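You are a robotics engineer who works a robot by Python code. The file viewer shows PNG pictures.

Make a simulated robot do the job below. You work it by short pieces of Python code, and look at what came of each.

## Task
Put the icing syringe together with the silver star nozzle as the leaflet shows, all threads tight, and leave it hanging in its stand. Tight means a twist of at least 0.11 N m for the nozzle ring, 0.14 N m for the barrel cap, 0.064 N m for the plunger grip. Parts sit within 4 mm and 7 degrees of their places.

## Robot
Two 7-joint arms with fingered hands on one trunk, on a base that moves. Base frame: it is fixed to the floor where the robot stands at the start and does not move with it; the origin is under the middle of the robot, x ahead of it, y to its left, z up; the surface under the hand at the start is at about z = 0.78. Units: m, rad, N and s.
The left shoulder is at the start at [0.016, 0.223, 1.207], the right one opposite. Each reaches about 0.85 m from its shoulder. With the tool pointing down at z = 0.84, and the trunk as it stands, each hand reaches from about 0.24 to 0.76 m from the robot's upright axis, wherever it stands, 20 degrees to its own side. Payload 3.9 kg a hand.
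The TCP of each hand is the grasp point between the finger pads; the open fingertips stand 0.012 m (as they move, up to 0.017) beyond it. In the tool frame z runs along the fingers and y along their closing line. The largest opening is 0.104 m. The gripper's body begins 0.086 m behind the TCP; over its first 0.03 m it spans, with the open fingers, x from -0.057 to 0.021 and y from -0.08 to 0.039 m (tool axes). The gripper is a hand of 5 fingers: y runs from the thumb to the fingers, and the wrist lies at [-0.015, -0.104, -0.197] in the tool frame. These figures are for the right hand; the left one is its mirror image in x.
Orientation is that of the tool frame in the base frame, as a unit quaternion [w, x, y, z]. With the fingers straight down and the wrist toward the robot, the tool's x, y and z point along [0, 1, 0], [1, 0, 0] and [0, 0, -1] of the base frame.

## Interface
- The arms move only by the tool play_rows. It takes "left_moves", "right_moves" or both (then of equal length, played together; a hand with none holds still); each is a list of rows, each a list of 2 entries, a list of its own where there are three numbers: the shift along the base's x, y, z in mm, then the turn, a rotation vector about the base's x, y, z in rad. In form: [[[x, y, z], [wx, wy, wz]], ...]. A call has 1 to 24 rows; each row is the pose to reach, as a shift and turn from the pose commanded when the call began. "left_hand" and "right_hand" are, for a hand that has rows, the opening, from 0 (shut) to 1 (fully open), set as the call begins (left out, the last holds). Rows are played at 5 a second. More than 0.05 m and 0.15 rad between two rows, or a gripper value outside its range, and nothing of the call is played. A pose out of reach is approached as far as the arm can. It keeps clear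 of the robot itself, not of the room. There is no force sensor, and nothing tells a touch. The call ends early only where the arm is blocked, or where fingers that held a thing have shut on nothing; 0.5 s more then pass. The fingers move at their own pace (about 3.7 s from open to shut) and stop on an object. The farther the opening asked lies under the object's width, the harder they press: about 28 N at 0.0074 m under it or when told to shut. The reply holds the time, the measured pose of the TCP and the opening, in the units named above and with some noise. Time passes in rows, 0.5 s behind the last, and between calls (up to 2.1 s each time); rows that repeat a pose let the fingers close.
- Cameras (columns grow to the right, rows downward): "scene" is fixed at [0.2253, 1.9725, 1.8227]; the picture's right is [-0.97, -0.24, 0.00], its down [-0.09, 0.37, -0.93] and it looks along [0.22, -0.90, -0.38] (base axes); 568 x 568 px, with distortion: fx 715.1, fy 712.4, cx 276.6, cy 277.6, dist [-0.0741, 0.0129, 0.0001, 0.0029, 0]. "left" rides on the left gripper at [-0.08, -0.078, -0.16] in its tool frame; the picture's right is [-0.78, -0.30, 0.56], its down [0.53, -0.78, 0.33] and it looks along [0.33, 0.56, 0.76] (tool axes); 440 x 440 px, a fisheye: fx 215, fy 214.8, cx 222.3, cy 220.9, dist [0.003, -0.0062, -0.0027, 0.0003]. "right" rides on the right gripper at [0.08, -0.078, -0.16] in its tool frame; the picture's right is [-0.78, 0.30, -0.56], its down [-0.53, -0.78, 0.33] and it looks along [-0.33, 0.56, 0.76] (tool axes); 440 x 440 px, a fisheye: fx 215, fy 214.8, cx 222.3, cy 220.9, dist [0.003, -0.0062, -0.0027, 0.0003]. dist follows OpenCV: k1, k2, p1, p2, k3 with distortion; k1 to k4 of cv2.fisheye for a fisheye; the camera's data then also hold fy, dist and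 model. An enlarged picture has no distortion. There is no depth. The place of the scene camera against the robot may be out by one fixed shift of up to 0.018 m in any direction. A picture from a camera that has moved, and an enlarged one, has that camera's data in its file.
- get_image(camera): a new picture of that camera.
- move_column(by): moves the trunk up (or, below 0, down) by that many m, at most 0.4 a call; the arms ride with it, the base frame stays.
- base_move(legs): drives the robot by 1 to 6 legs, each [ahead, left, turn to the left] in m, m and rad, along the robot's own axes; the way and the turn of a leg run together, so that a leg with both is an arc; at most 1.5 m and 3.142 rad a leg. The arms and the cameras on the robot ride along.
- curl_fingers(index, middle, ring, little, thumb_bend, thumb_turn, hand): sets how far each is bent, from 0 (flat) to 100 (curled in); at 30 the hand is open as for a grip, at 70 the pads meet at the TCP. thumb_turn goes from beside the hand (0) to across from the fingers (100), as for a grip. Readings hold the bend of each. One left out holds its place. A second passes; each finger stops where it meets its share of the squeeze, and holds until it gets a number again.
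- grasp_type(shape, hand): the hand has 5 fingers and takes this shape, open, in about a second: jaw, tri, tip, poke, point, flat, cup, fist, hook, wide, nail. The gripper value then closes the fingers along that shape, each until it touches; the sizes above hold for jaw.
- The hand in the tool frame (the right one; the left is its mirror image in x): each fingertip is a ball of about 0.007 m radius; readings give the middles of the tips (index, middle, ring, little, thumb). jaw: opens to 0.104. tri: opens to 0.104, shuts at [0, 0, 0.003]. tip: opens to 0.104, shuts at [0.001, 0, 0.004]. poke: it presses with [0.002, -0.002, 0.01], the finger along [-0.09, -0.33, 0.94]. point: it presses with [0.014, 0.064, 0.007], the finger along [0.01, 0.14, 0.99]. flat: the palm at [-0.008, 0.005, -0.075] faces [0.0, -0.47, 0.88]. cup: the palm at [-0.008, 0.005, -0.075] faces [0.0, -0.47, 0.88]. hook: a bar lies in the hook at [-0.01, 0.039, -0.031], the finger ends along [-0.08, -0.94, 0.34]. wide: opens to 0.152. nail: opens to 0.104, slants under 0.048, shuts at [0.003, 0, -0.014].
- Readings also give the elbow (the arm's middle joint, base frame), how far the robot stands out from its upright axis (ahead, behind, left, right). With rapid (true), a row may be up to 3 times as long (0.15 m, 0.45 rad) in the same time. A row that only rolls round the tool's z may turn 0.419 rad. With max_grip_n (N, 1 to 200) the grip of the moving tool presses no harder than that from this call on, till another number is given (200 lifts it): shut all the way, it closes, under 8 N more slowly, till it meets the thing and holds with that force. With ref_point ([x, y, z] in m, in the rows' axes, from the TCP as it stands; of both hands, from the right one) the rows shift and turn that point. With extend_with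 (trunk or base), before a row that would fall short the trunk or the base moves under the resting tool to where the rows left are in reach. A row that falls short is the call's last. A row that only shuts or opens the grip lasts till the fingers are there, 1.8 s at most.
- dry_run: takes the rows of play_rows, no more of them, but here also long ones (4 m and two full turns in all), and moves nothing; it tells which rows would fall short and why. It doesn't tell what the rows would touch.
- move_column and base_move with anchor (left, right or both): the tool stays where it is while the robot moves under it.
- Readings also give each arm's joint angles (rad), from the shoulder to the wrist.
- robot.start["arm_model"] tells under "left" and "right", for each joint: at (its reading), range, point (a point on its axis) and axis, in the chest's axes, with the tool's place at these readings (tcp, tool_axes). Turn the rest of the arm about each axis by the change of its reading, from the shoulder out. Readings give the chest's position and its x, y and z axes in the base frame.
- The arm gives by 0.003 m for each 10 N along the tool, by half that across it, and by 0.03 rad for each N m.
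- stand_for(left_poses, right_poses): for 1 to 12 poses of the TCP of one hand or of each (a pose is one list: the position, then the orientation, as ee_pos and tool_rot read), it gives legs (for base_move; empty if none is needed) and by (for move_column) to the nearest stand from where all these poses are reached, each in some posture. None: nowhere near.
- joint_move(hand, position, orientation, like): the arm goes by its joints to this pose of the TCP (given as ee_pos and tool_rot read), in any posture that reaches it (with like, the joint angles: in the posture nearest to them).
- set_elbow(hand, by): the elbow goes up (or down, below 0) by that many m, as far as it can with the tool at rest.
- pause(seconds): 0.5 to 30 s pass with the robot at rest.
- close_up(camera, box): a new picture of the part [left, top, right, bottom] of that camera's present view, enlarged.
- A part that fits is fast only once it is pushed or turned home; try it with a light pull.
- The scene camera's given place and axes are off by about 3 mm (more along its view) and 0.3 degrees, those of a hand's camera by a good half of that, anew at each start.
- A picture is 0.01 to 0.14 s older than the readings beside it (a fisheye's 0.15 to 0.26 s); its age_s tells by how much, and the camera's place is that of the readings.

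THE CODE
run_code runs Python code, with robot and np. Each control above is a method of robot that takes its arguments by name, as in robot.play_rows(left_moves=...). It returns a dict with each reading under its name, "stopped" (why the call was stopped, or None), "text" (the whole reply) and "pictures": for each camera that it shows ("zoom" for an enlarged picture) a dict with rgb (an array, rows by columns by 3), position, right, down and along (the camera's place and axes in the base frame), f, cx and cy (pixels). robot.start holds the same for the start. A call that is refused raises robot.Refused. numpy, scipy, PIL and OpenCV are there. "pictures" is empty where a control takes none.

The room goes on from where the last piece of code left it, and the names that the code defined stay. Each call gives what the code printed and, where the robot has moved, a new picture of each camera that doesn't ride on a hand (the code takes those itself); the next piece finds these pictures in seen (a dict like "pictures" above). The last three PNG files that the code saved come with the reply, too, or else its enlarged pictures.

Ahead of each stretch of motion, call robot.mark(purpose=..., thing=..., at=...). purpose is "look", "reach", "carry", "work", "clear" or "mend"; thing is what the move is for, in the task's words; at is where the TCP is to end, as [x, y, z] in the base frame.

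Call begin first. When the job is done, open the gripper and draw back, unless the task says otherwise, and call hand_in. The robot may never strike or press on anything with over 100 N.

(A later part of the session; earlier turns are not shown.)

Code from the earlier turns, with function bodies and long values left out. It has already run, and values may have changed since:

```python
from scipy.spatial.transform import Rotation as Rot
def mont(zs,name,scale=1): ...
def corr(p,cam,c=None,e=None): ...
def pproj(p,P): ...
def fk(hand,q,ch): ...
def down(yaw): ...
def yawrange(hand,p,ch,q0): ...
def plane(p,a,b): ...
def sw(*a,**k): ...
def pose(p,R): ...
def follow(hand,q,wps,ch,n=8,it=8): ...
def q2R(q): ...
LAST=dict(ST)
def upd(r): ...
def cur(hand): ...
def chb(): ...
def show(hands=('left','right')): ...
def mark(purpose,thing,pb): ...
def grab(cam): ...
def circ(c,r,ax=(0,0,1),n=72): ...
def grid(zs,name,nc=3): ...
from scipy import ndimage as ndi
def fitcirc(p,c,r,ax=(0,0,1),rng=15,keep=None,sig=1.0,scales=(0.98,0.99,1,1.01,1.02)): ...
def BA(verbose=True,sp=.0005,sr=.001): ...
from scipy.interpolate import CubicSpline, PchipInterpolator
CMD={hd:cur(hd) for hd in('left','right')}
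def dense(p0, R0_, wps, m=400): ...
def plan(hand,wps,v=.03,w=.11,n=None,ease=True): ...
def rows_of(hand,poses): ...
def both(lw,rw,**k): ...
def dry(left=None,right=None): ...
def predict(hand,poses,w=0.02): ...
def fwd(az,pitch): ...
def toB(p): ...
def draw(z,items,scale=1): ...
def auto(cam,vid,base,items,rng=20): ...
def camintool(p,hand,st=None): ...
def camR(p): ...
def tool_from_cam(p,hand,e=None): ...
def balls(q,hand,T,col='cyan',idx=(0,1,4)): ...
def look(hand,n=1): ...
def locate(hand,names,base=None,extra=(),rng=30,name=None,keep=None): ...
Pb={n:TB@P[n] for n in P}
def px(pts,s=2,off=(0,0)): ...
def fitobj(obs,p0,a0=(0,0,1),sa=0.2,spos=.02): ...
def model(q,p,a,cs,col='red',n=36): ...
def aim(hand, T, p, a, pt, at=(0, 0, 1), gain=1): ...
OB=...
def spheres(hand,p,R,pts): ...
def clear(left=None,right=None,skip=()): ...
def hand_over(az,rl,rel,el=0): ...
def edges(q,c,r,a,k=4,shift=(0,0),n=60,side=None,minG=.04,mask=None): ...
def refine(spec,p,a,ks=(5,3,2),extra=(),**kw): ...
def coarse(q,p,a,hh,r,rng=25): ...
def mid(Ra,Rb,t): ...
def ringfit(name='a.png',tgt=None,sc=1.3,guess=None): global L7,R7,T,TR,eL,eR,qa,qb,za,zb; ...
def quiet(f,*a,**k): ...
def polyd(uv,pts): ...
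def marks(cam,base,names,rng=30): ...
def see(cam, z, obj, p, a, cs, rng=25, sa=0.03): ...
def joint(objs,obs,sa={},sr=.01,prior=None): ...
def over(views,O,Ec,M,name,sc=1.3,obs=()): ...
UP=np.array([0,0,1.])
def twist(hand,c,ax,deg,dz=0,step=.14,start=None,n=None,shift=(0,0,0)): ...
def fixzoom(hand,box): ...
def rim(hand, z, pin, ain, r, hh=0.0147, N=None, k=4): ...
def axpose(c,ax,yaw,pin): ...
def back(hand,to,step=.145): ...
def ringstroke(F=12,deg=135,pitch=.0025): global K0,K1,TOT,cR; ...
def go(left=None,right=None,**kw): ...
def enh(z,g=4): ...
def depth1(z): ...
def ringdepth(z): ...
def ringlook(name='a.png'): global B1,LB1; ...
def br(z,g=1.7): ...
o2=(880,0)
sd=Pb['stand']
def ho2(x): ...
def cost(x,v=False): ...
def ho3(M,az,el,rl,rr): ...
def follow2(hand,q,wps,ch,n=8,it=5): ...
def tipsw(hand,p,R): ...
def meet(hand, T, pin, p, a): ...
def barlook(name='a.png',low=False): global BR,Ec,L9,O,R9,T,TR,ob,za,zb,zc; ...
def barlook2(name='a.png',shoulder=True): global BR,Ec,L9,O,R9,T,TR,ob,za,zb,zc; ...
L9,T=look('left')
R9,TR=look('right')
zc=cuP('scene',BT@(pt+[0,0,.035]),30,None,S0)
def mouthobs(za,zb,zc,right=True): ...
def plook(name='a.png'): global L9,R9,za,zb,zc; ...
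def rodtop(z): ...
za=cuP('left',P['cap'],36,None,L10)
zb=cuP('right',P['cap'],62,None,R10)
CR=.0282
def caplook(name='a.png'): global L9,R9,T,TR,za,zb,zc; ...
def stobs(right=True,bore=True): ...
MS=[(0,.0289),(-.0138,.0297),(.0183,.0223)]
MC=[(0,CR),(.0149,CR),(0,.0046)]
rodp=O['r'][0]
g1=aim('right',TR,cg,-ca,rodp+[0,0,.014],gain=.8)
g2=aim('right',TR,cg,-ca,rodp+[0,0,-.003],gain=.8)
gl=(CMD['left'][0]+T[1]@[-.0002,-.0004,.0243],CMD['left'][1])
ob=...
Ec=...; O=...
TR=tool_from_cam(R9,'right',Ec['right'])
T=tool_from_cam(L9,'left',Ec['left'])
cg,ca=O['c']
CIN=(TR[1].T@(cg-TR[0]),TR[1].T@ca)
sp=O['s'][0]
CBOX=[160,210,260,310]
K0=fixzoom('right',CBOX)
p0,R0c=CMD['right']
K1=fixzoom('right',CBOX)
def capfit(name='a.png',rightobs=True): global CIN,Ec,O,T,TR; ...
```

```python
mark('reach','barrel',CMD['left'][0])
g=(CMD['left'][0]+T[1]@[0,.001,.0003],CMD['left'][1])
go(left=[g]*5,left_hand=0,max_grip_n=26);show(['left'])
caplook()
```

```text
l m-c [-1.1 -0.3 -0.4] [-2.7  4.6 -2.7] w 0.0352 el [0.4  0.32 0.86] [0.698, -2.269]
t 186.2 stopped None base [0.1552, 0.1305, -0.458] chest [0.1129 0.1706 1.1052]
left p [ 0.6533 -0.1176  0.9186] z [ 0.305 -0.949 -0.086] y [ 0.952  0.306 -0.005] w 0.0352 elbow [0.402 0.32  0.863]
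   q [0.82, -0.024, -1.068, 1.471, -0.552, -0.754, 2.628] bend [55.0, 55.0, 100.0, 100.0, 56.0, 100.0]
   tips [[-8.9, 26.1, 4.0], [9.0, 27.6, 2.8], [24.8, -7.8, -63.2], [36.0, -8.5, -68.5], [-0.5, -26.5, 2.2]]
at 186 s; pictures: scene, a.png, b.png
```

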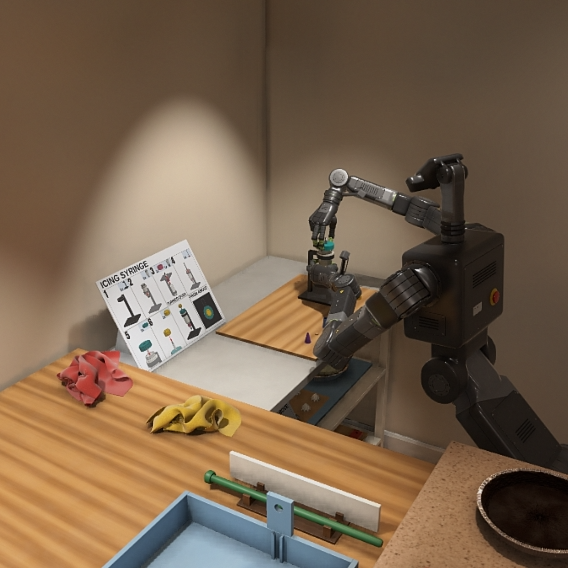

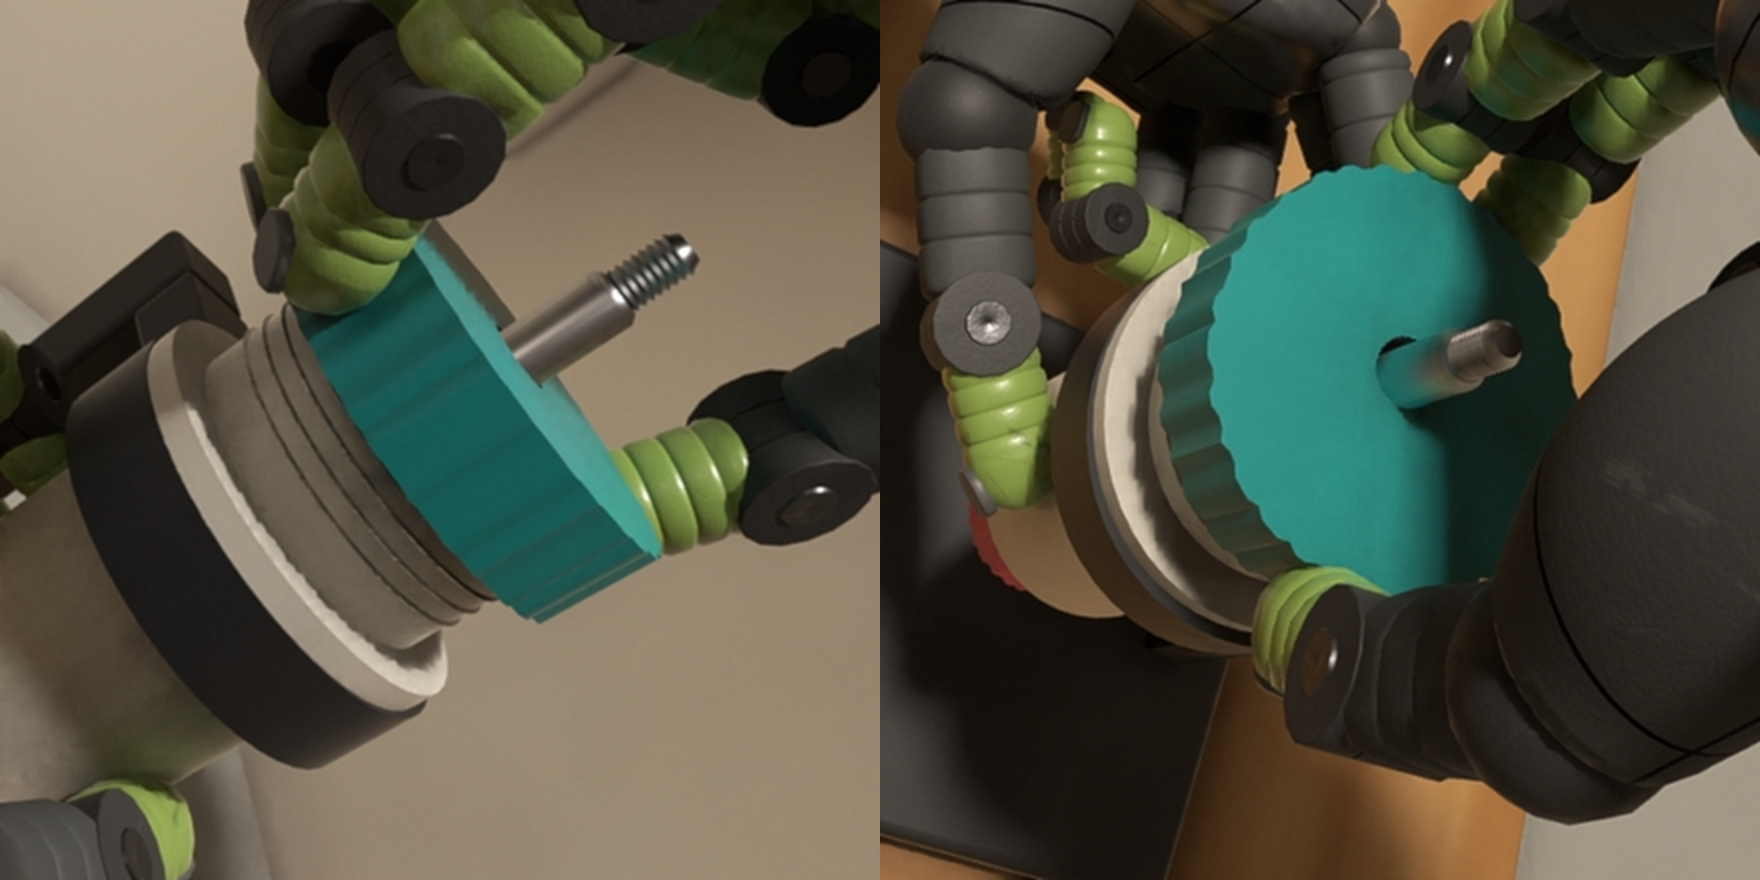

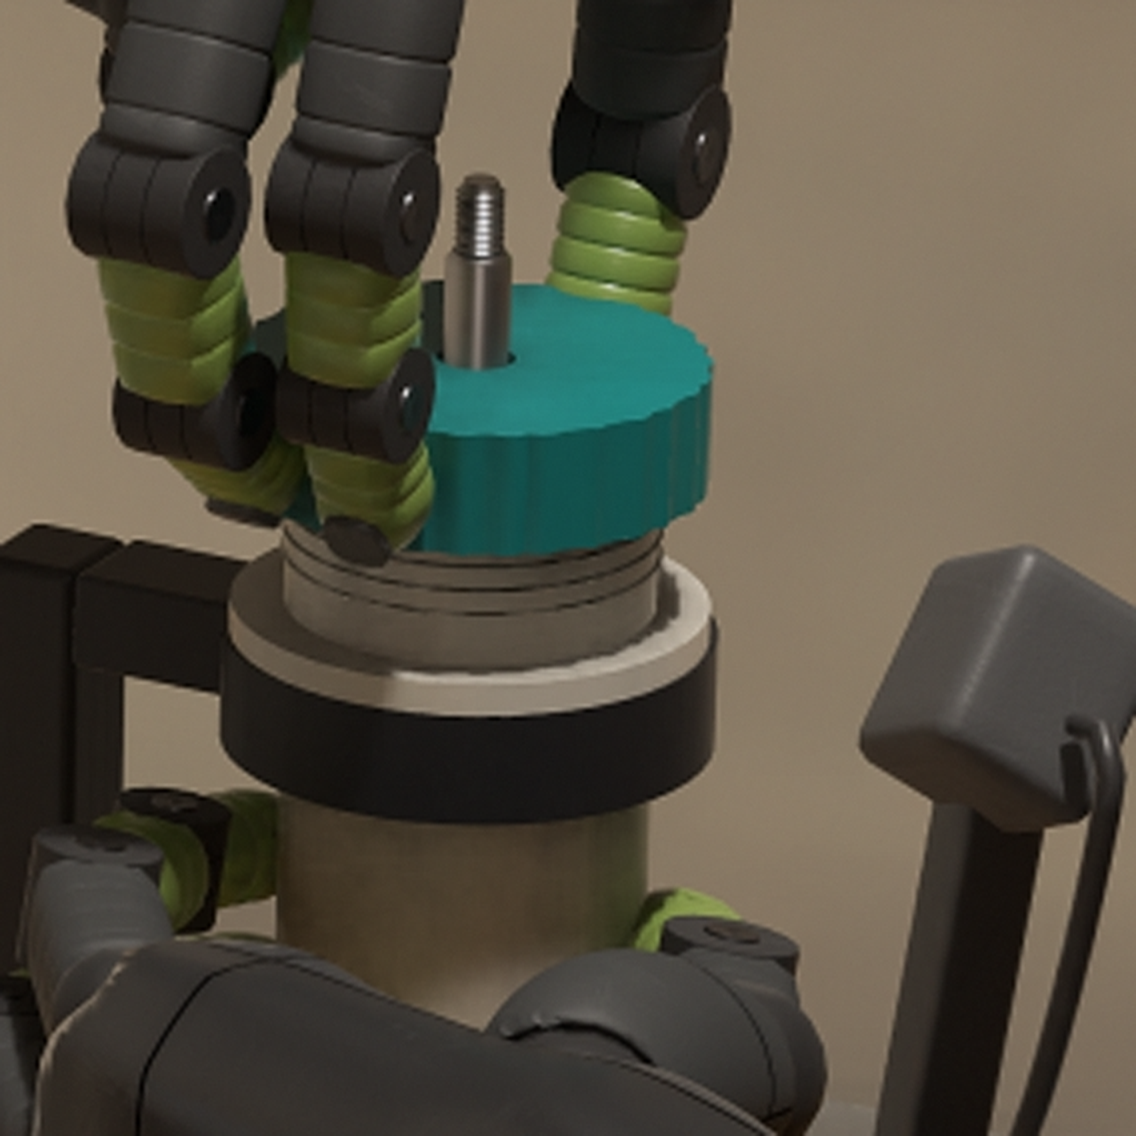

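```python
mark('carry','barrel cap',np.r_[sd[:2],.982])
p0,R0c=CMD['right'];R1c=Rot.from_rotvec([-.008,.002,0]).as_matrix()@R0c
SC=[308,232,344,268]
def sshot(): return robot.close_up(camera='scene',box=SC)['pictures']['zoom']
go(right=plan('right',[(p0+[.0007,-.0015,-.001],R1c),(p0+[.0007,-.0015,-.003],None),(p0+[.0007,-.0015,-.0095],None)],v=.002))
capfit()
```

```text
r m-c [-1.5  1.7  2.3] [10.9 -3.9 -6.1] w 0.0491 el [ 0.37 -0.26  1.11] [3.84, -0.524]
s [ 0.6545 -0.1203  0.9599] [0.002 0.002 1.   ]
c [ 0.6545 -0.12    0.9876] [-0.007 -0.002 -1.   ]
  rad {'c28.2': 28.08, 's22.5': 22.5, 's28.9': 28.91, 's29.7': 29.88} {'left': [0.0, -0.3, 0.3, -0.0, 0.3, -0.9], 'right': [-1.0, -0.2, -1.5, 0.2, -0.4, 0.2], 'scene': [0.1, -0.1, -0.0, 0.0, 0.0, 0.0]}
  rms [('l', 'grip', 0.1), ('l', 's', 0.8), ('l', 's', 0.3), ('s', 's', 0.4), ('s', 's', 0.5), ('r', 's', 0.2), ('r', 's', 0.4), ('r', 'c', 0.6), ('r', 'c', 0.7), ('s', 'c', 0.6), ('s', 'c', 0.6), ('l', 'c', 1.1), ('l', 'c', 1.8)]
cap-barrel [-0.0099  0.2694 27.7255] in R [ 0.9753 -0.192  -2.7499] [0.0015 0.0083 1.    ] barrel in L [ 1.0715 -2.11    1.6933]
at 188 s; pictures: scene, a.png
```

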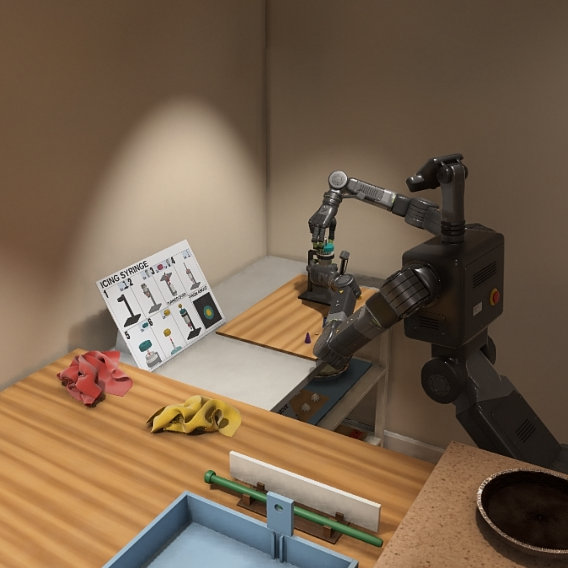

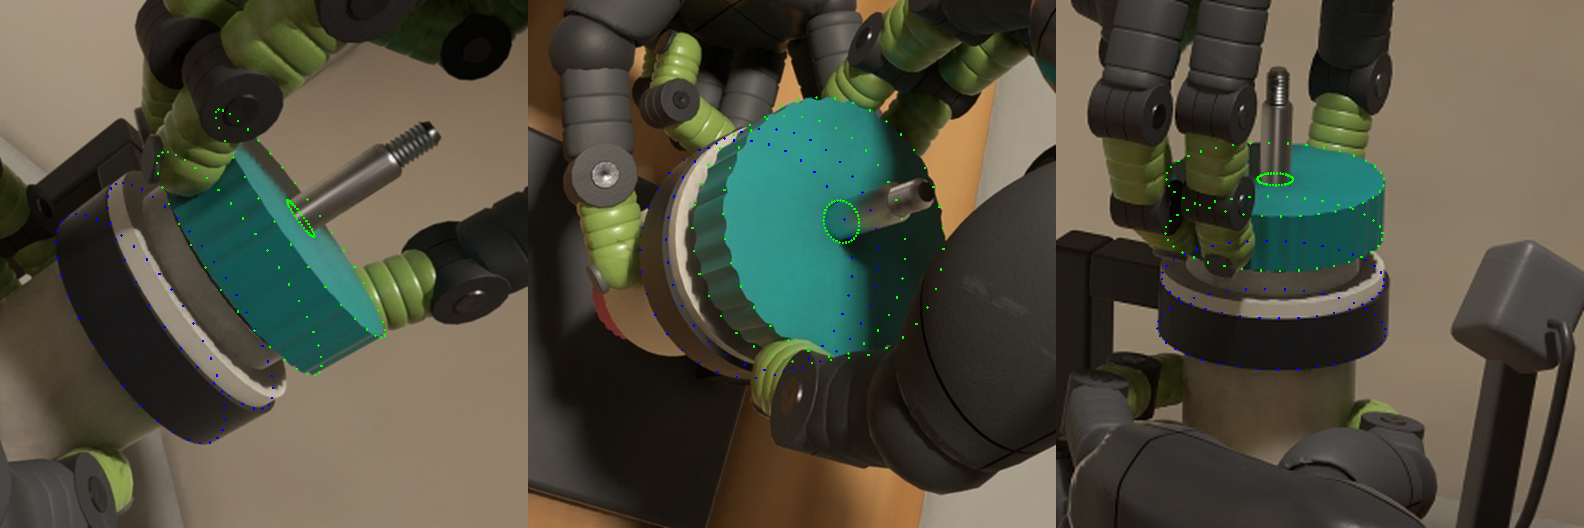

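```python
def capz():
    z=sshot();q=toB(corr(z,'scene'));im=z['rgb'].astype(float);tk=ndi.gaussian_filter(np.clip((im[...,1]-im[...,0]-5)/25,0,1)*(im[...,2]>im[...,1]*.7),.7)
    f=lambda Y:ndi.map_coordinates(tk,pproj(q,Y)[:,::-1].T,order=1);best=[]
    for hh in np.arange(.003,.02,.00005):
        c=np.array([.6545,-.1203,.9598+hh]);X=circ(c,.028,UP,180);X=X[((X-c)*(q['position']-X)).sum(1)>0.02]
        best.append((np.clip(f(X+UP*.0002)-f(X-UP*.0002),0,1).sum(),hh))
    print('cap lower edge over the stand',round(max(best)[1]*1000,2),round(max(best)[0],1));return z
z0=capz()
go(right=plan('right',[(CMD['right'][0]+[0,-.0002,-.002],None)],v=.001,ease=False))
z1=capz();K0=fixzoom('right',CBOX);rim('right',K0,*CIN,CR,.0149);mont([z0,z1,K0],'a.png')
```

```text
cap lower edge over the stand 12.85 21.2
r m-c [-1.5  0.2  4. ] [13.1 -5.7 -6.1] w 0.0491 el [ 0.37 -0.26  1.11] [3.84, -0.524]
cap lower edge over the stand 12.65 20.2
knurl N 30 phase 1.11 amp 0.177 in tool [-0.4  0.7 -1.3] [0.012 0.037 0.999]
at 189 s; pictures: scene, a.png
```

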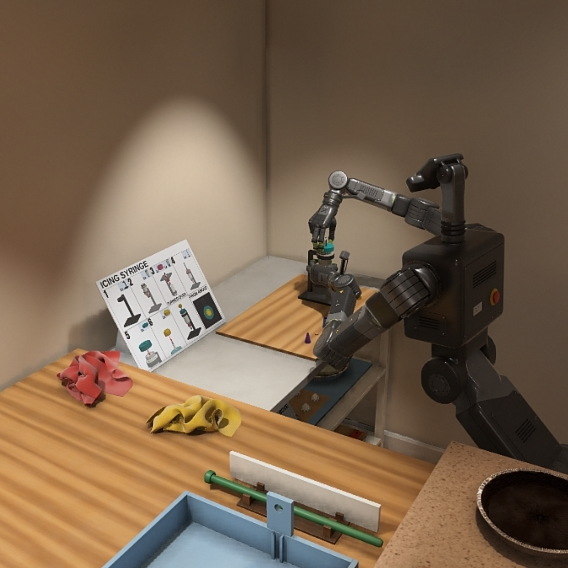

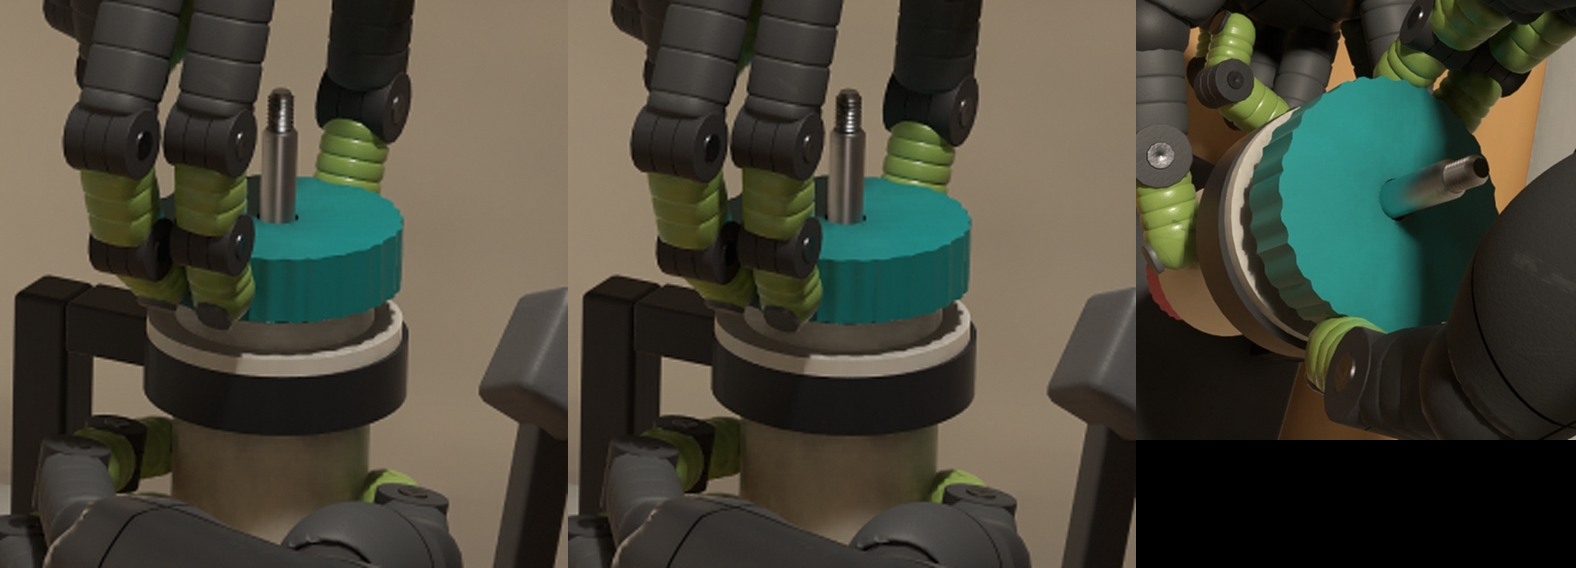

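```python
cC=CMD['right'][0]+CMD['right'][1]@[.0002,.0002,-.0018]
mv=twist('right',cC,UP,-180,-.0001)
clear(right=mv,skip=('stand','hung','rod','body','post'))
if dry(right=mv):
    mark('work','barrel cap',mv[-1][0]);LB0=fixzoom('left',[200,200,320,320])
    go(right=mv);TOT=180
    z1=capz();K1=fixzoom('right',CBOX);rim('right',K1,*CIN,CR,.0149);mont([z1,K1,LB0,fixzoom('left',[200,200,320,320])],'a.png');show()
```

```text
{'r:wall': (40, 11, 8), 'hands': (51, 0, 1)}
   right n 24 err/margin/travel [0.002 0.    4.271] q [ 1.88  0.34 -1.68  1.2   1.27 -2.01  2.22]
dry: ['every row is in reach']
r m-c [-3.3  0.8  1.4] [-5.4  8.4 -1.7] w 0.049 el [ 0.4  -0.19  1.19] [0.698, -3.665]
cap lower edge over the stand 11.85 8.9
knurl N 30 phase 0.63 amp 0.179 in tool [-1.4 -0.5 -2.3] [0.011 0.023 1.   ]
t 194.1 stopped None base [0.1553, 0.1305, -0.458] chest [0.1114 0.1711 1.1051]
left p [ 0.655  -0.1159  0.9183] z [ 0.307 -0.948 -0.088] y [ 0.951  0.308 -0.005] w 0.0342 elbow [0.401 0.321 0.86 ]
   q [0.822, -0.026, -1.066, 1.463, -0.55, -0.749, 2.63] bend [55.0, 55.0, 100.0, 100.0, 55.0, 100.0]
   tips [[-8.2, 26.2, 3.9], [7.7, 26.8, 3.6], [25.0, -3.9, -65.5], [36.8, -5.8, -71.5], [-0.2, -26.1, 3.5]]
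right p [ 0.6548 -0.1206  0.9801] z [ 0.002  0.016 -1.   ] y [-0.089 -0.996 -0.016] w 0.049 elbow [ 0.399 -0.186  1.192]
   q [1.979, 0.314, -1.848, 1.194, 1.424, -1.934, 2.246] bend [52.0, 52.0, 100.0, 100.0, 52.0, 100.0]
   tips [[9.1, 31.6, 3.6], [-8.5, 31.2, 4.2], [-24.8, -3.9, -65.6], [-36.8, -5.1, -70.9], [-1.2, -34.5, 2.9]]
at 194 s; pictures: scene, a.png
```

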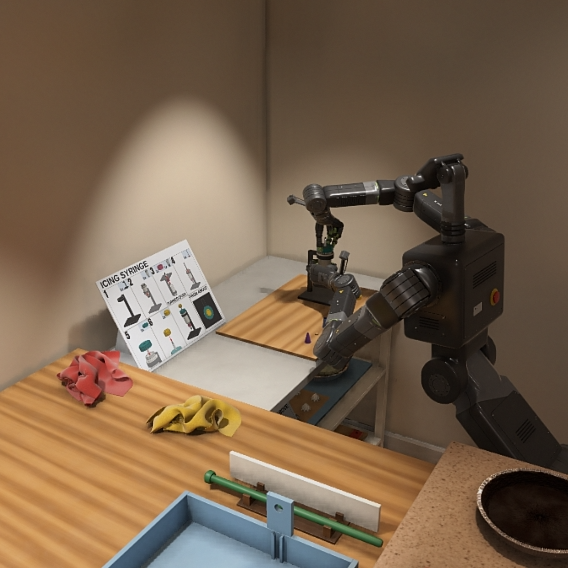

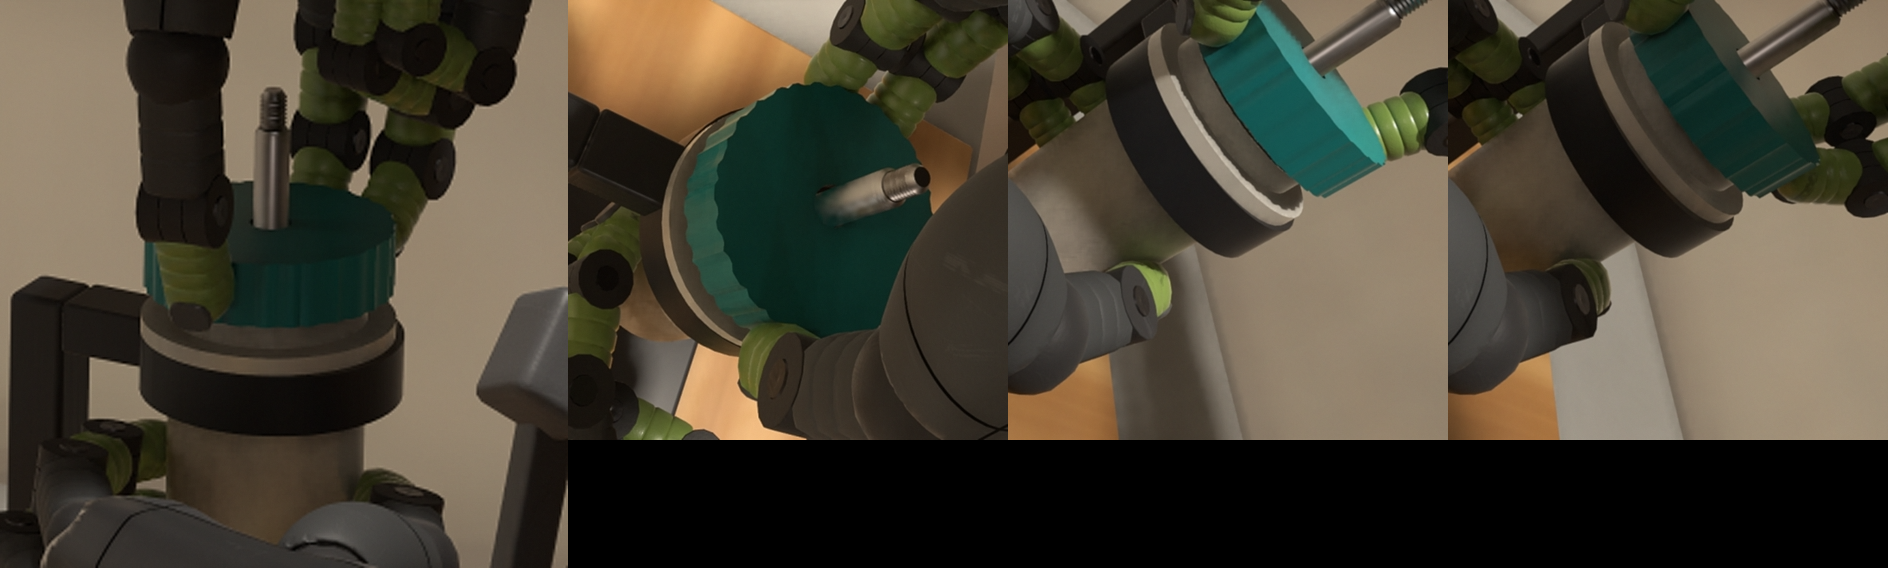

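```python
def capz():
    z=sshot();q=toB(corr(z,'scene'));c0=np.array([.655,-.1203,.9598])
    s_,_=quiet(refine,[(q,0,.0289,1),(q,-.0138,.0297,1)],quiet(coarse,q,c0,UP,0,.0289,8),UP,sa=.001,spos=.003)
    im=z['rgb'].astype(float);tk=ndi.gaussian_filter(np.clip(((im[...,1]+im[...,2])/2-im[...,0]+12)/(im[...,1]*.7+12),0,1),.7)
    f=lambda Y:ndi.map_coordinates(tk,pproj(q,Y)[:,::-1].T,order=1);best=[]
    for hh in np.arange(.003,.02,.00005):
        c=s_+UP*hh;X=circ(c,.028,UP,180);X=X[((X-c)*(q['position']-X)).sum(1)>0.02]
        best.append((np.clip(f(X+UP*.0002)-f(X-UP*.0002),0,1).sum(),hh))
    print('cap lower edge over the stand',round(max(best)[1]*1000,2),round(max(best)[0],1),'stand px',pproj(q,s_)[0].round(1));return z
_=capz()
cC=cC+[.0003,0,.0015-.0013];CIN=(np.array([.0002,.0002,-.0018]),np.array([0,0,1.]));ESH=np.array([-.0022,.0006,0])
def capgrip(F=10,yaw=90):
    global K0
    go(right=[CMD['right']],right_hand=.66)
    go(right=back('right',axpose(cC,UP,yaw,CIN[0])))
    go(right=[CMD['right']],right_hand=0,max_grip_n=F)
    K0=fixzoom('right',CBOX);rim('right',K0,*CIN,CR,.0149,30);capz()
def capturn(deg,pitch=.0028,step=.145):
    global cC,TOT,K1
    c=CMD['right'][0]+CMD['right'][1]@CIN[0]
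    go(right=twist('right',c,UP,-deg,-pitch*deg/360,shift=ESH*deg/185,step=step));cC=cC-UP*pitch*deg/360;TOT+=deg
    z1=capz();K1=fixzoom('right',CBOX);rim('right',K1,*CIN,CR,.0149,30);print('total',TOT,(np.array(LAST['right_fingertips'])[[0,1,4]]*1000).round(1).tolist(),(np.array(LAST['left_fingertips'])[[0,1,4]]*1000).round(1).tolist())
    mont([z1,K0,K1,fixzoom('left',[200,200,320,320])],'a.png',.9)
capgrip();capturn(185)
```

```text
cap lower edge over the stand 11.4 15.7 stand px [267.2 331.1]
r m-c [-0.   2.4 -0.2] [-7.1  6.3 -3.7] w 0.0671 el [ 0.4  -0.19  1.19] [0.698, -3.665]
r m-c [-0.5  0.9  0.9] [10.5 -2.5  0.1] w 0.0675 el [ 0.37 -0.25  1.13] [4.014, -0.349]
r m-c [-0.3  1.5  0.7] [10.2 -0.5  0.1] w 0.0502 el [ 0.37 -0.25  1.13] [4.014, -0.349]
knurl N 30 phase -5.57 amp 0.141 in tool [-0.7  2.  -2.4] [0.019 0.02  1.   ]
cap lower edge over the stand 11.3 15.6 stand px [272.  332.7]
r m-c [-0.9  1.4  0.9] [-6.  -0.6 -1.8] w 0.0496 el [ 0.4  -0.18  1.21] [0.698, -3.665]
cap lower edge over the stand 9.85 14.3 stand px [267.9 328.6]
knurl N 30 phase -5.52 amp 0.129 in tool [-0.9  0.7 -2.3] [-0.007 -0.002  1.   ]
total 365 [[8.9, 31.8, 4.0], [-8.6, 30.7, 4.0], [1.0, -33.3, 2.8]] [[-9.0, 25.1, 4.2], [8.4, 26.0, 3.3], [-0.2, -27.0, 2.8]]
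at 207 s; pictures: scene, a.png
```

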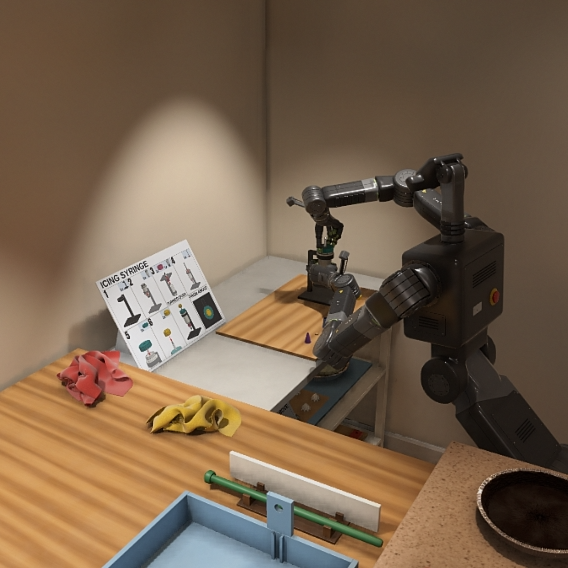

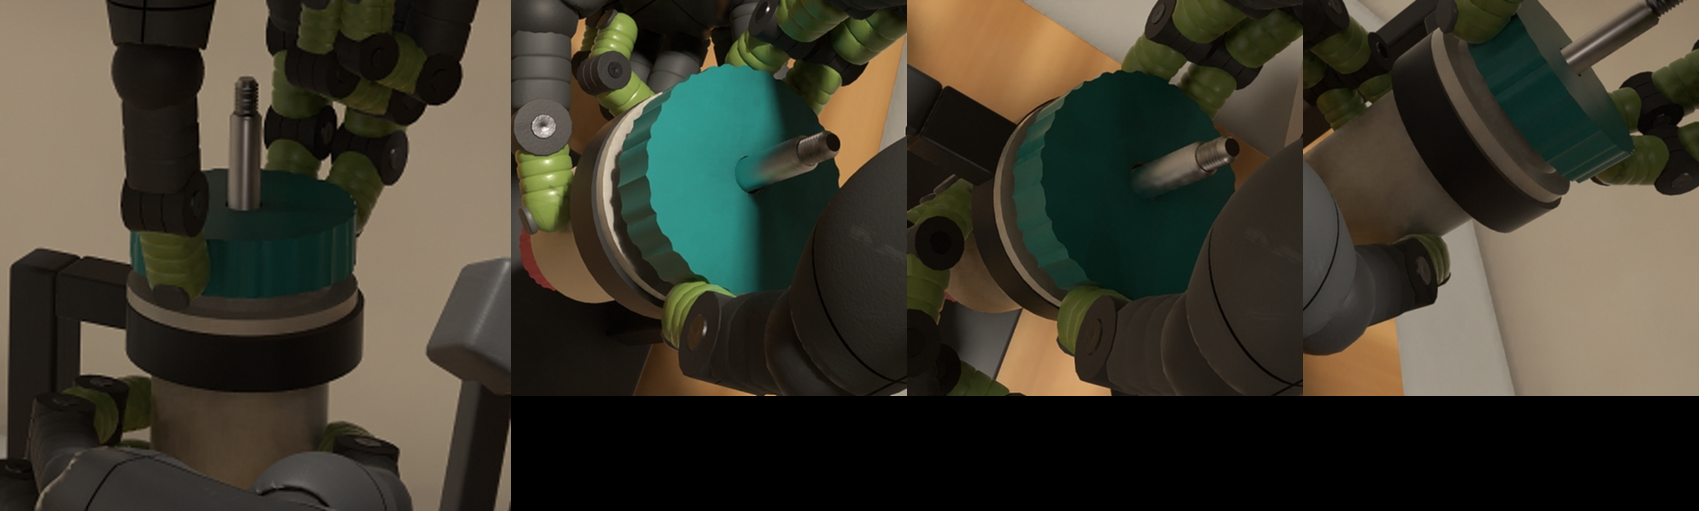

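```python
ESH=np.array([-.003,.0013,-.0002]);cC=cC+[0,.0004,-.0001]
capgrip();capturn(185,.003)
```

```text
r m-c [-1.5  1.5  2.4] [-6.2  1.4 -1.8] w 0.0683 el [ 0.4  -0.18  1.21] [0.698, -3.665]
r m-c [-1.8  1.3  1.3] [ 8.2 -0.8 -3.9] w 0.0683 el [ 0.37 -0.25  1.14] [4.014, -0.349]
r m-c [-1.   0.8  0.6] [ 8.2 -0.8 -5.8] w 0.0503 el [ 0.37 -0.25  1.14] [4.014, -0.349]
knurl N 30 phase -1.15 amp 0.166 in tool [-0.3  1.3 -3. ] [0.018 0.015 1.   ]
cap lower edge over the stand 10.0 14.5 stand px [271.9 331.3]
r m-c [-1.9  1.   1.3] [-2.6  5.8  4.1] w 0.0486 el [ 0.39 -0.18  1.22] [0.698, -3.665]
cap lower edge over the stand 8.15 12.9 stand px [272.  333.1]
knurl N 30 phase 3.61 amp 0.142 in tool [-1.1  0.2 -3.8] [0.023 0.008 1.   ]
total 550 [[8.8, 32.6, 2.9], [-8.6, 31.6, 4.4], [-1.6, -32.8, 2.6]] [[-9.3, 25.5, 3.4], [8.2, 25.9, 3.7], [-0.5, -26.8, 3.2]]
at 221 s; pictures: scene, a.png
```

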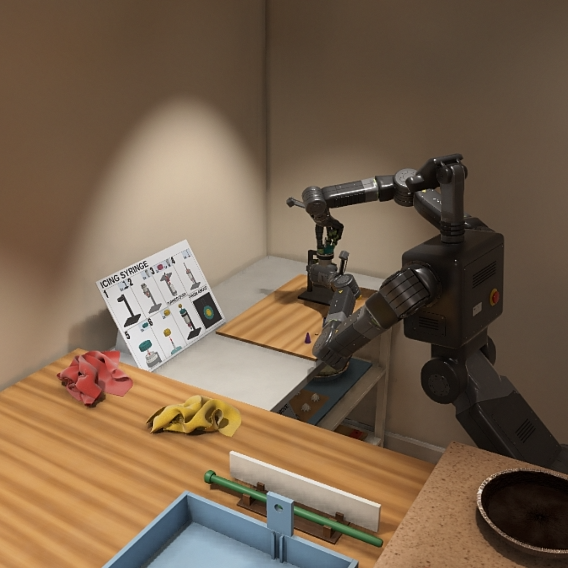

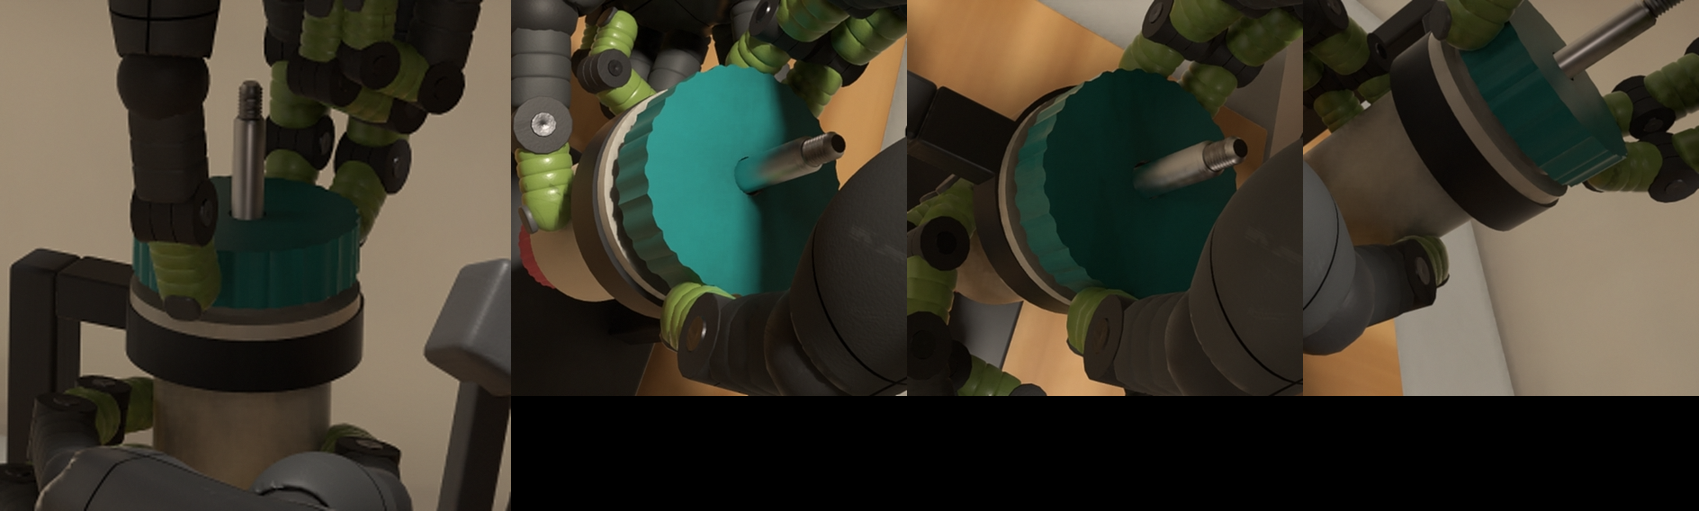

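```python
LB0=fixzoom('left',[200,200,320,320]);K0=K1;S_0=sshot()
c=CMD['right'][0]+CMD['right'][1]@CIN[0]
go(right=[CMD['right']]+twist('right',c,UP,-9,0,n=4),right_hand=0,max_grip_n=14)
z1=capz();K1=fixzoom('right',CBOX);rim('right',K1,*CIN,CR,.0149,30);print((np.array(LAST['right_fingertips'])[[0,1,4]]*1000).round(1).tolist(),(np.array(LAST['left_fingertips'])[[0,1,4]]*1000).round(1).tolist())
LB1=fixzoom('left',[200,200,320,320])
mont([br(S_0),br(z1)],'a.png',1.3);mont([br(K0),br(K1),enh(LB0),enh(LB1)],'b.png')
```

```text
r m-c [-1.9  1.3  1.6] [-6.1  3.9 11.7] w 0.0469 el [ 0.4  -0.16  1.21] [0.524, -3.84]
cap lower edge over the stand 8.4 13.1 stand px [267.7 331.1]
knurl N 30 phase -1.57 amp 0.152 in tool [-0.1  0.9 -2.6] [0.003 0.009 1.   ]
[[8.8, 32.6, 2.9], [-9.1, 30.7, 4.1], [-3.0, -31.8, 3.0]] [[-9.3, 25.5, 3.4], [8.7, 26.8, 3.6], [-0.3, -25.7, 2.7]]
at 223 s; pictures: scene, a.png, b.png
```

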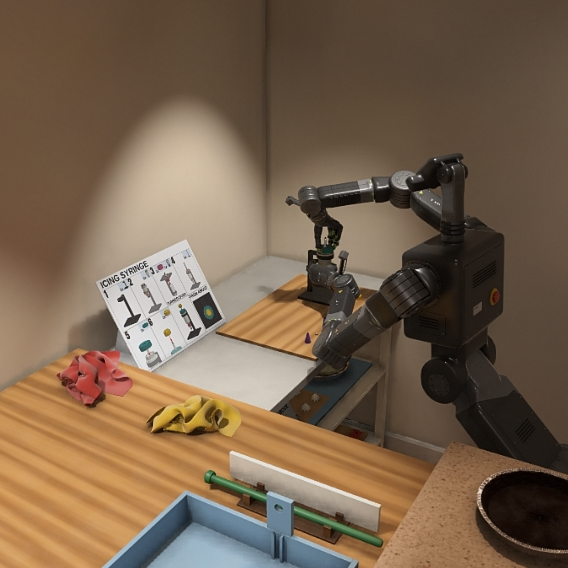

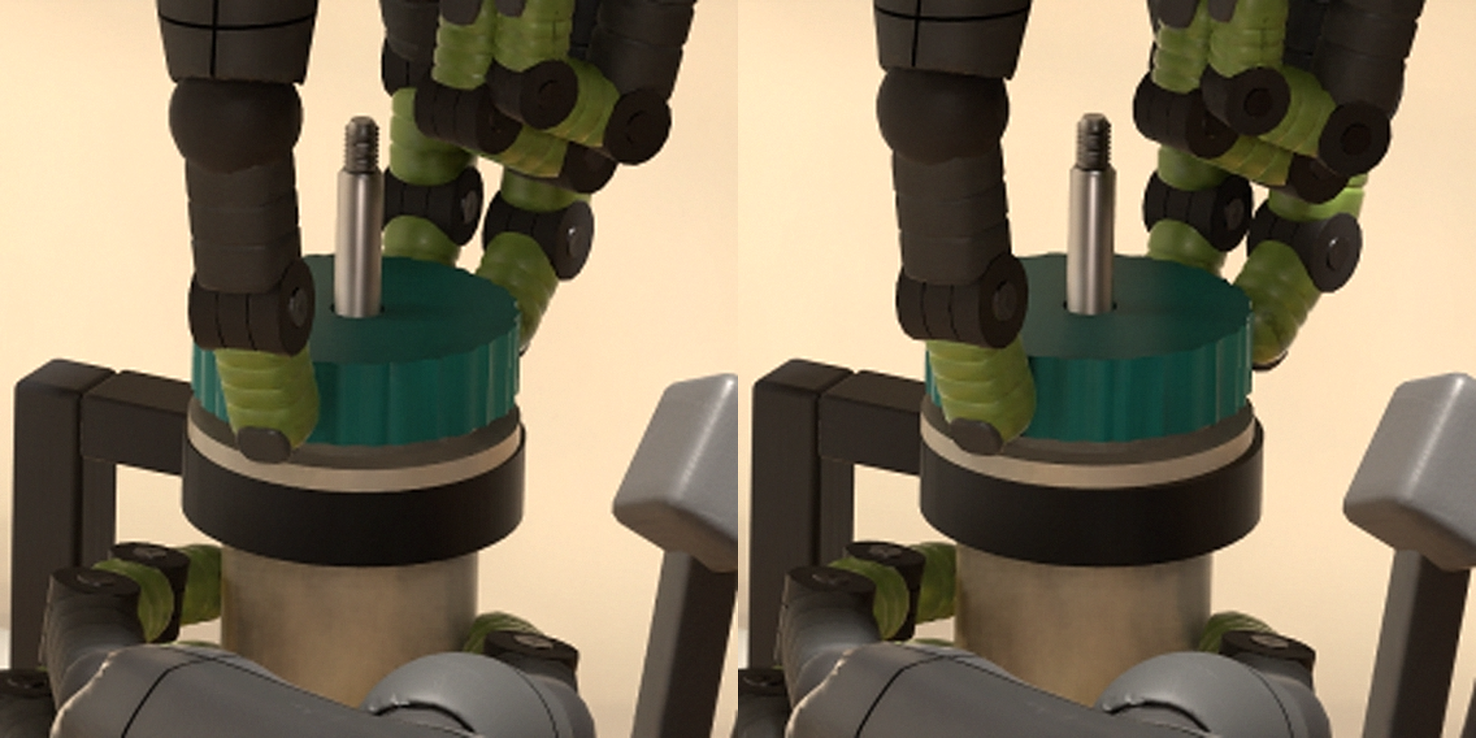

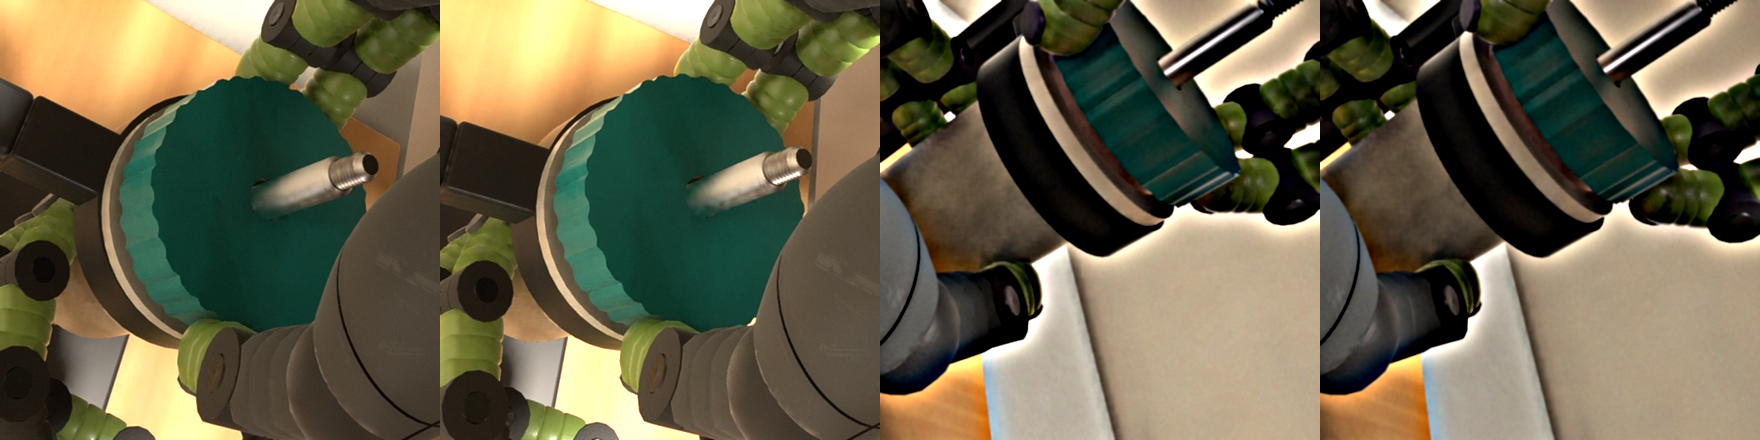

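```python
jl0=np.array(LAST['left_joint angles']);jr0=np.array(LAST['right_joint angles']);Ra=cur('right')[1];La_=cur('left')[1]
mark('clear','barrel cap',CMD['right'][0])
go(right=[CMD['right']],right_hand=.66)
print(np.array(LAST['left_joint angles'])-jl0,np.array(LAST['right_joint angles'])-jr0,Rot.from_matrix(cur('left')[1]@La_.T).as_rotvec()*1000)
Rf0=fk('right',jr0,chb())[1];Rf1=fk('right',np.array(LAST['right_joint angles']),chb())[1];print('spring-back by joints',Rot.from_matrix(Rf1@Rf0.T).as_rotvec()*1000)
z1=capz();K2=fixzoom('right',CBOX);rim('right',K2,*CIN,CR,.0149,30)
gp=Pb['grip'];print(gp);pR,RRc=CMD['right'];OB['hung']=(sd[0],sd[1],.029,.96,.984)
def yawpath(hand,wps,yaws,n):
    ps=plan(hand,[(w,None) for w in wps],n=n);y0=np.degrees(np.arctan2(CMD[hand][1][1,1],CMD[hand][1][0,1]))
    f=PchipInterpolator([0]+[a for a,b in yaws],[y0]+[y0 if b is None else b for a,b in yaws]);return [(p,down(float(f((i+1)/n)))) for i,(p,R) in enumerate(ps)]
for yw in(-70,-50,0,60,90,110):
    rw=yawpath('right',[pR+[0,0,.085],np.r_[gp[0]+.02,gp[1],1.07],np.r_[gp[:2],.95],np.r_[gp[:2],.808]],[(.1,None),(.7,yw),(1,yw)],30)
    print(yw);clear(right=rw,skip=('grip',));predict('right',rw,0)
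```

```text
r m-c [-0.4  0.9 -0.8] [-4.1  5.9 -0.9] w 0.0671 el [ 0.4  -0.16  1.21] [0.524, -3.84]
[-0.005 -0.007  0.     0.    -0.014 -0.012  0.001] [-0.001  0.     0.    -0.009  0.003 -0.004  0.006] [ 1.3588 -4.3068 11.8088]
spring-back by joints [  0.9357  -2.1932 -14.7996]
cap lower edge over the stand 8.15 14.6 stand px [271.9 333.1]
knurl N 30 phase 5.94 amp 0.179 in tool [-1.7 -0.5 -3.1] [0.014 0.005 1.   ]
[ 0.5519 -0.169   0.8071]
-70
{'r:wall': (55, 11, 29), 'r:table': (32, 3, 29), 'r:stand': (20, 8, 29), 'r:hung': (19, 8, 28), 'r:rod': (9, 10, 0), 'r:body': (28, 8, 29), 'hands': (-10, 8, 27)}
   right n 30 err/margin/travel [0.    0.041 1.896] q [ 1.75  0.73 -1.99  1.89  1.01 -1.62  2.29]
right n 30 err 0.0 margin 0.03 elbow min [ 0.306 -0.293  1.152] end [ 0.339 -0.285  1.152] wrist min [ 0.502 -0.076  1.005] end [ 0.502 -0.076  1.005] q [ 1.91  0.67 -2.2   1.89  1.1  -1.49  2.36]
-50
{'r:wall': (28, 11, 24), 'r:table': (32, 3, 29), 'r:stand': (42, 4, 0), 'r:hung': (20, 3, 0), 'r:rod': (9, 10, 0), 'r:body': (45, 3, 0), 'hands': (-6, 6, 29)}
   right n 30 err/margin/travel [0.    0.05  2.225] q [ 1.69  0.87 -1.91  1.99  0.82 -1.49  1.97]
right n 30 err 0.0 margin 0.04 elbow min [ 0.279 -0.318  1.148] end [ 0.311 -0.311  1.148] wrist min [ 0.473 -0.099  1.005] end [ 0.473 -0.099  1.005] q [ 1.91  0.78 -2.2   1.99  0.91 -1.35  2.1 ]
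0
{'r:wall': (-12, 11, 23), 'r:table': (32, 3, 29), 'r:stand': (26, 3, 20), 'r:hung': (20, 3, 0), 'r:rod': (9, 10, 0), 'r:body': (33, 3, 20), 'hands': (39, 7, 29)}
   right n 30 err/margin/travel [0.    0.059 3.154] q [ 1.55  1.14 -1.75  2.01  0.86 -0.9   0.98]
right n 30 err 0.0 margin 0.06 elbow min [ 0.208 -0.363  1.123] end [ 0.23  -0.36   1.123] wrist min [ 0.447 -0.184  1.005] end [ 0.447 -0.184  1.005] q [ 1.86  1.08 -2.13  2.01  0.85 -0.78  1.12]
60
{'r:wall': (-10, 11, 16), 'r:table': (32, 3, 29), 'r:stand': (20, 2, 22), 'r:hung': (20, 3, 0), 'r:rod': (9, 10, 0), 'r:body': (28, 2, 22), 'hands': (26, 9, 22)}
   right n 30 err/margin/travel [0.    0.063 4.553] q [ 1.41  1.08 -1.51  1.62  1.92 -0.93 -0.87]
right n 30 err 0.0 margin 0.06 elbow min [ 0.203 -0.363  1.097] end [ 0.238 -0.357  1.097] wrist min [ 0.462 -0.267  1.005] end [ 0.513 -0.267  1.005] q [ 1.68  1.07 -1.88  1.62  2.1  -0.8  -0.95]
90
{'r:wall': (-7, 11, 14), 'r:table': (32, 3, 29), 'r:stand': (16, 2, 22), 'r:hung': (16, 2, 21), 'r:rod': (9, 10, 0), 'r:body': (23, 2, 22), 'hands': (26, 9, 25)}
   right n 30 err/margin/travel [0.    0.065 5.133] q [ 1.38  0.92 -1.42  1.36  2.06 -1.31 -1.43]
right n 30 err 0.0 margin 0.06 elbow min [ 0.207 -0.36   1.083] end [ 0.281 -0.335  1.083] wrist min [ 0.468 -0.274  1.005] end [ 0.567 -0.273  1.005] q [ 1.6   0.92 -1.77  1.36  2.25 -1.19 -1.51]
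110
{'r:wall': (-5, 11, 13), 'r:table': (32, 3, 29), 'r:stand': (23, 10, 21), 'r:hung': (20, 3, 0), 'r:rod': (9, 10, 0), 'r:body': (30, 10, 21), 'hands': (16, 9, 25)}
   right n 30 err/margin/travel [0.    0.066 5.464] q [ 1.42  0.8  -1.44  1.21  2.07 -1.55 -1.73]
right n 30 err 0.0 margin 0.06 elbow min [ 0.211 -0.358  1.078] end [ 0.312 -0.313  1.078] wrist min [ 0.472 -0.274  1.005] end [ 0.602 -0.262  1.005] q [ 1.59  0.8  -1.74  1.21  2.24 -1.44 -1.8 ]
at 224 s; pictures: scene, 639_zoom.png, 640_zoom.png
```

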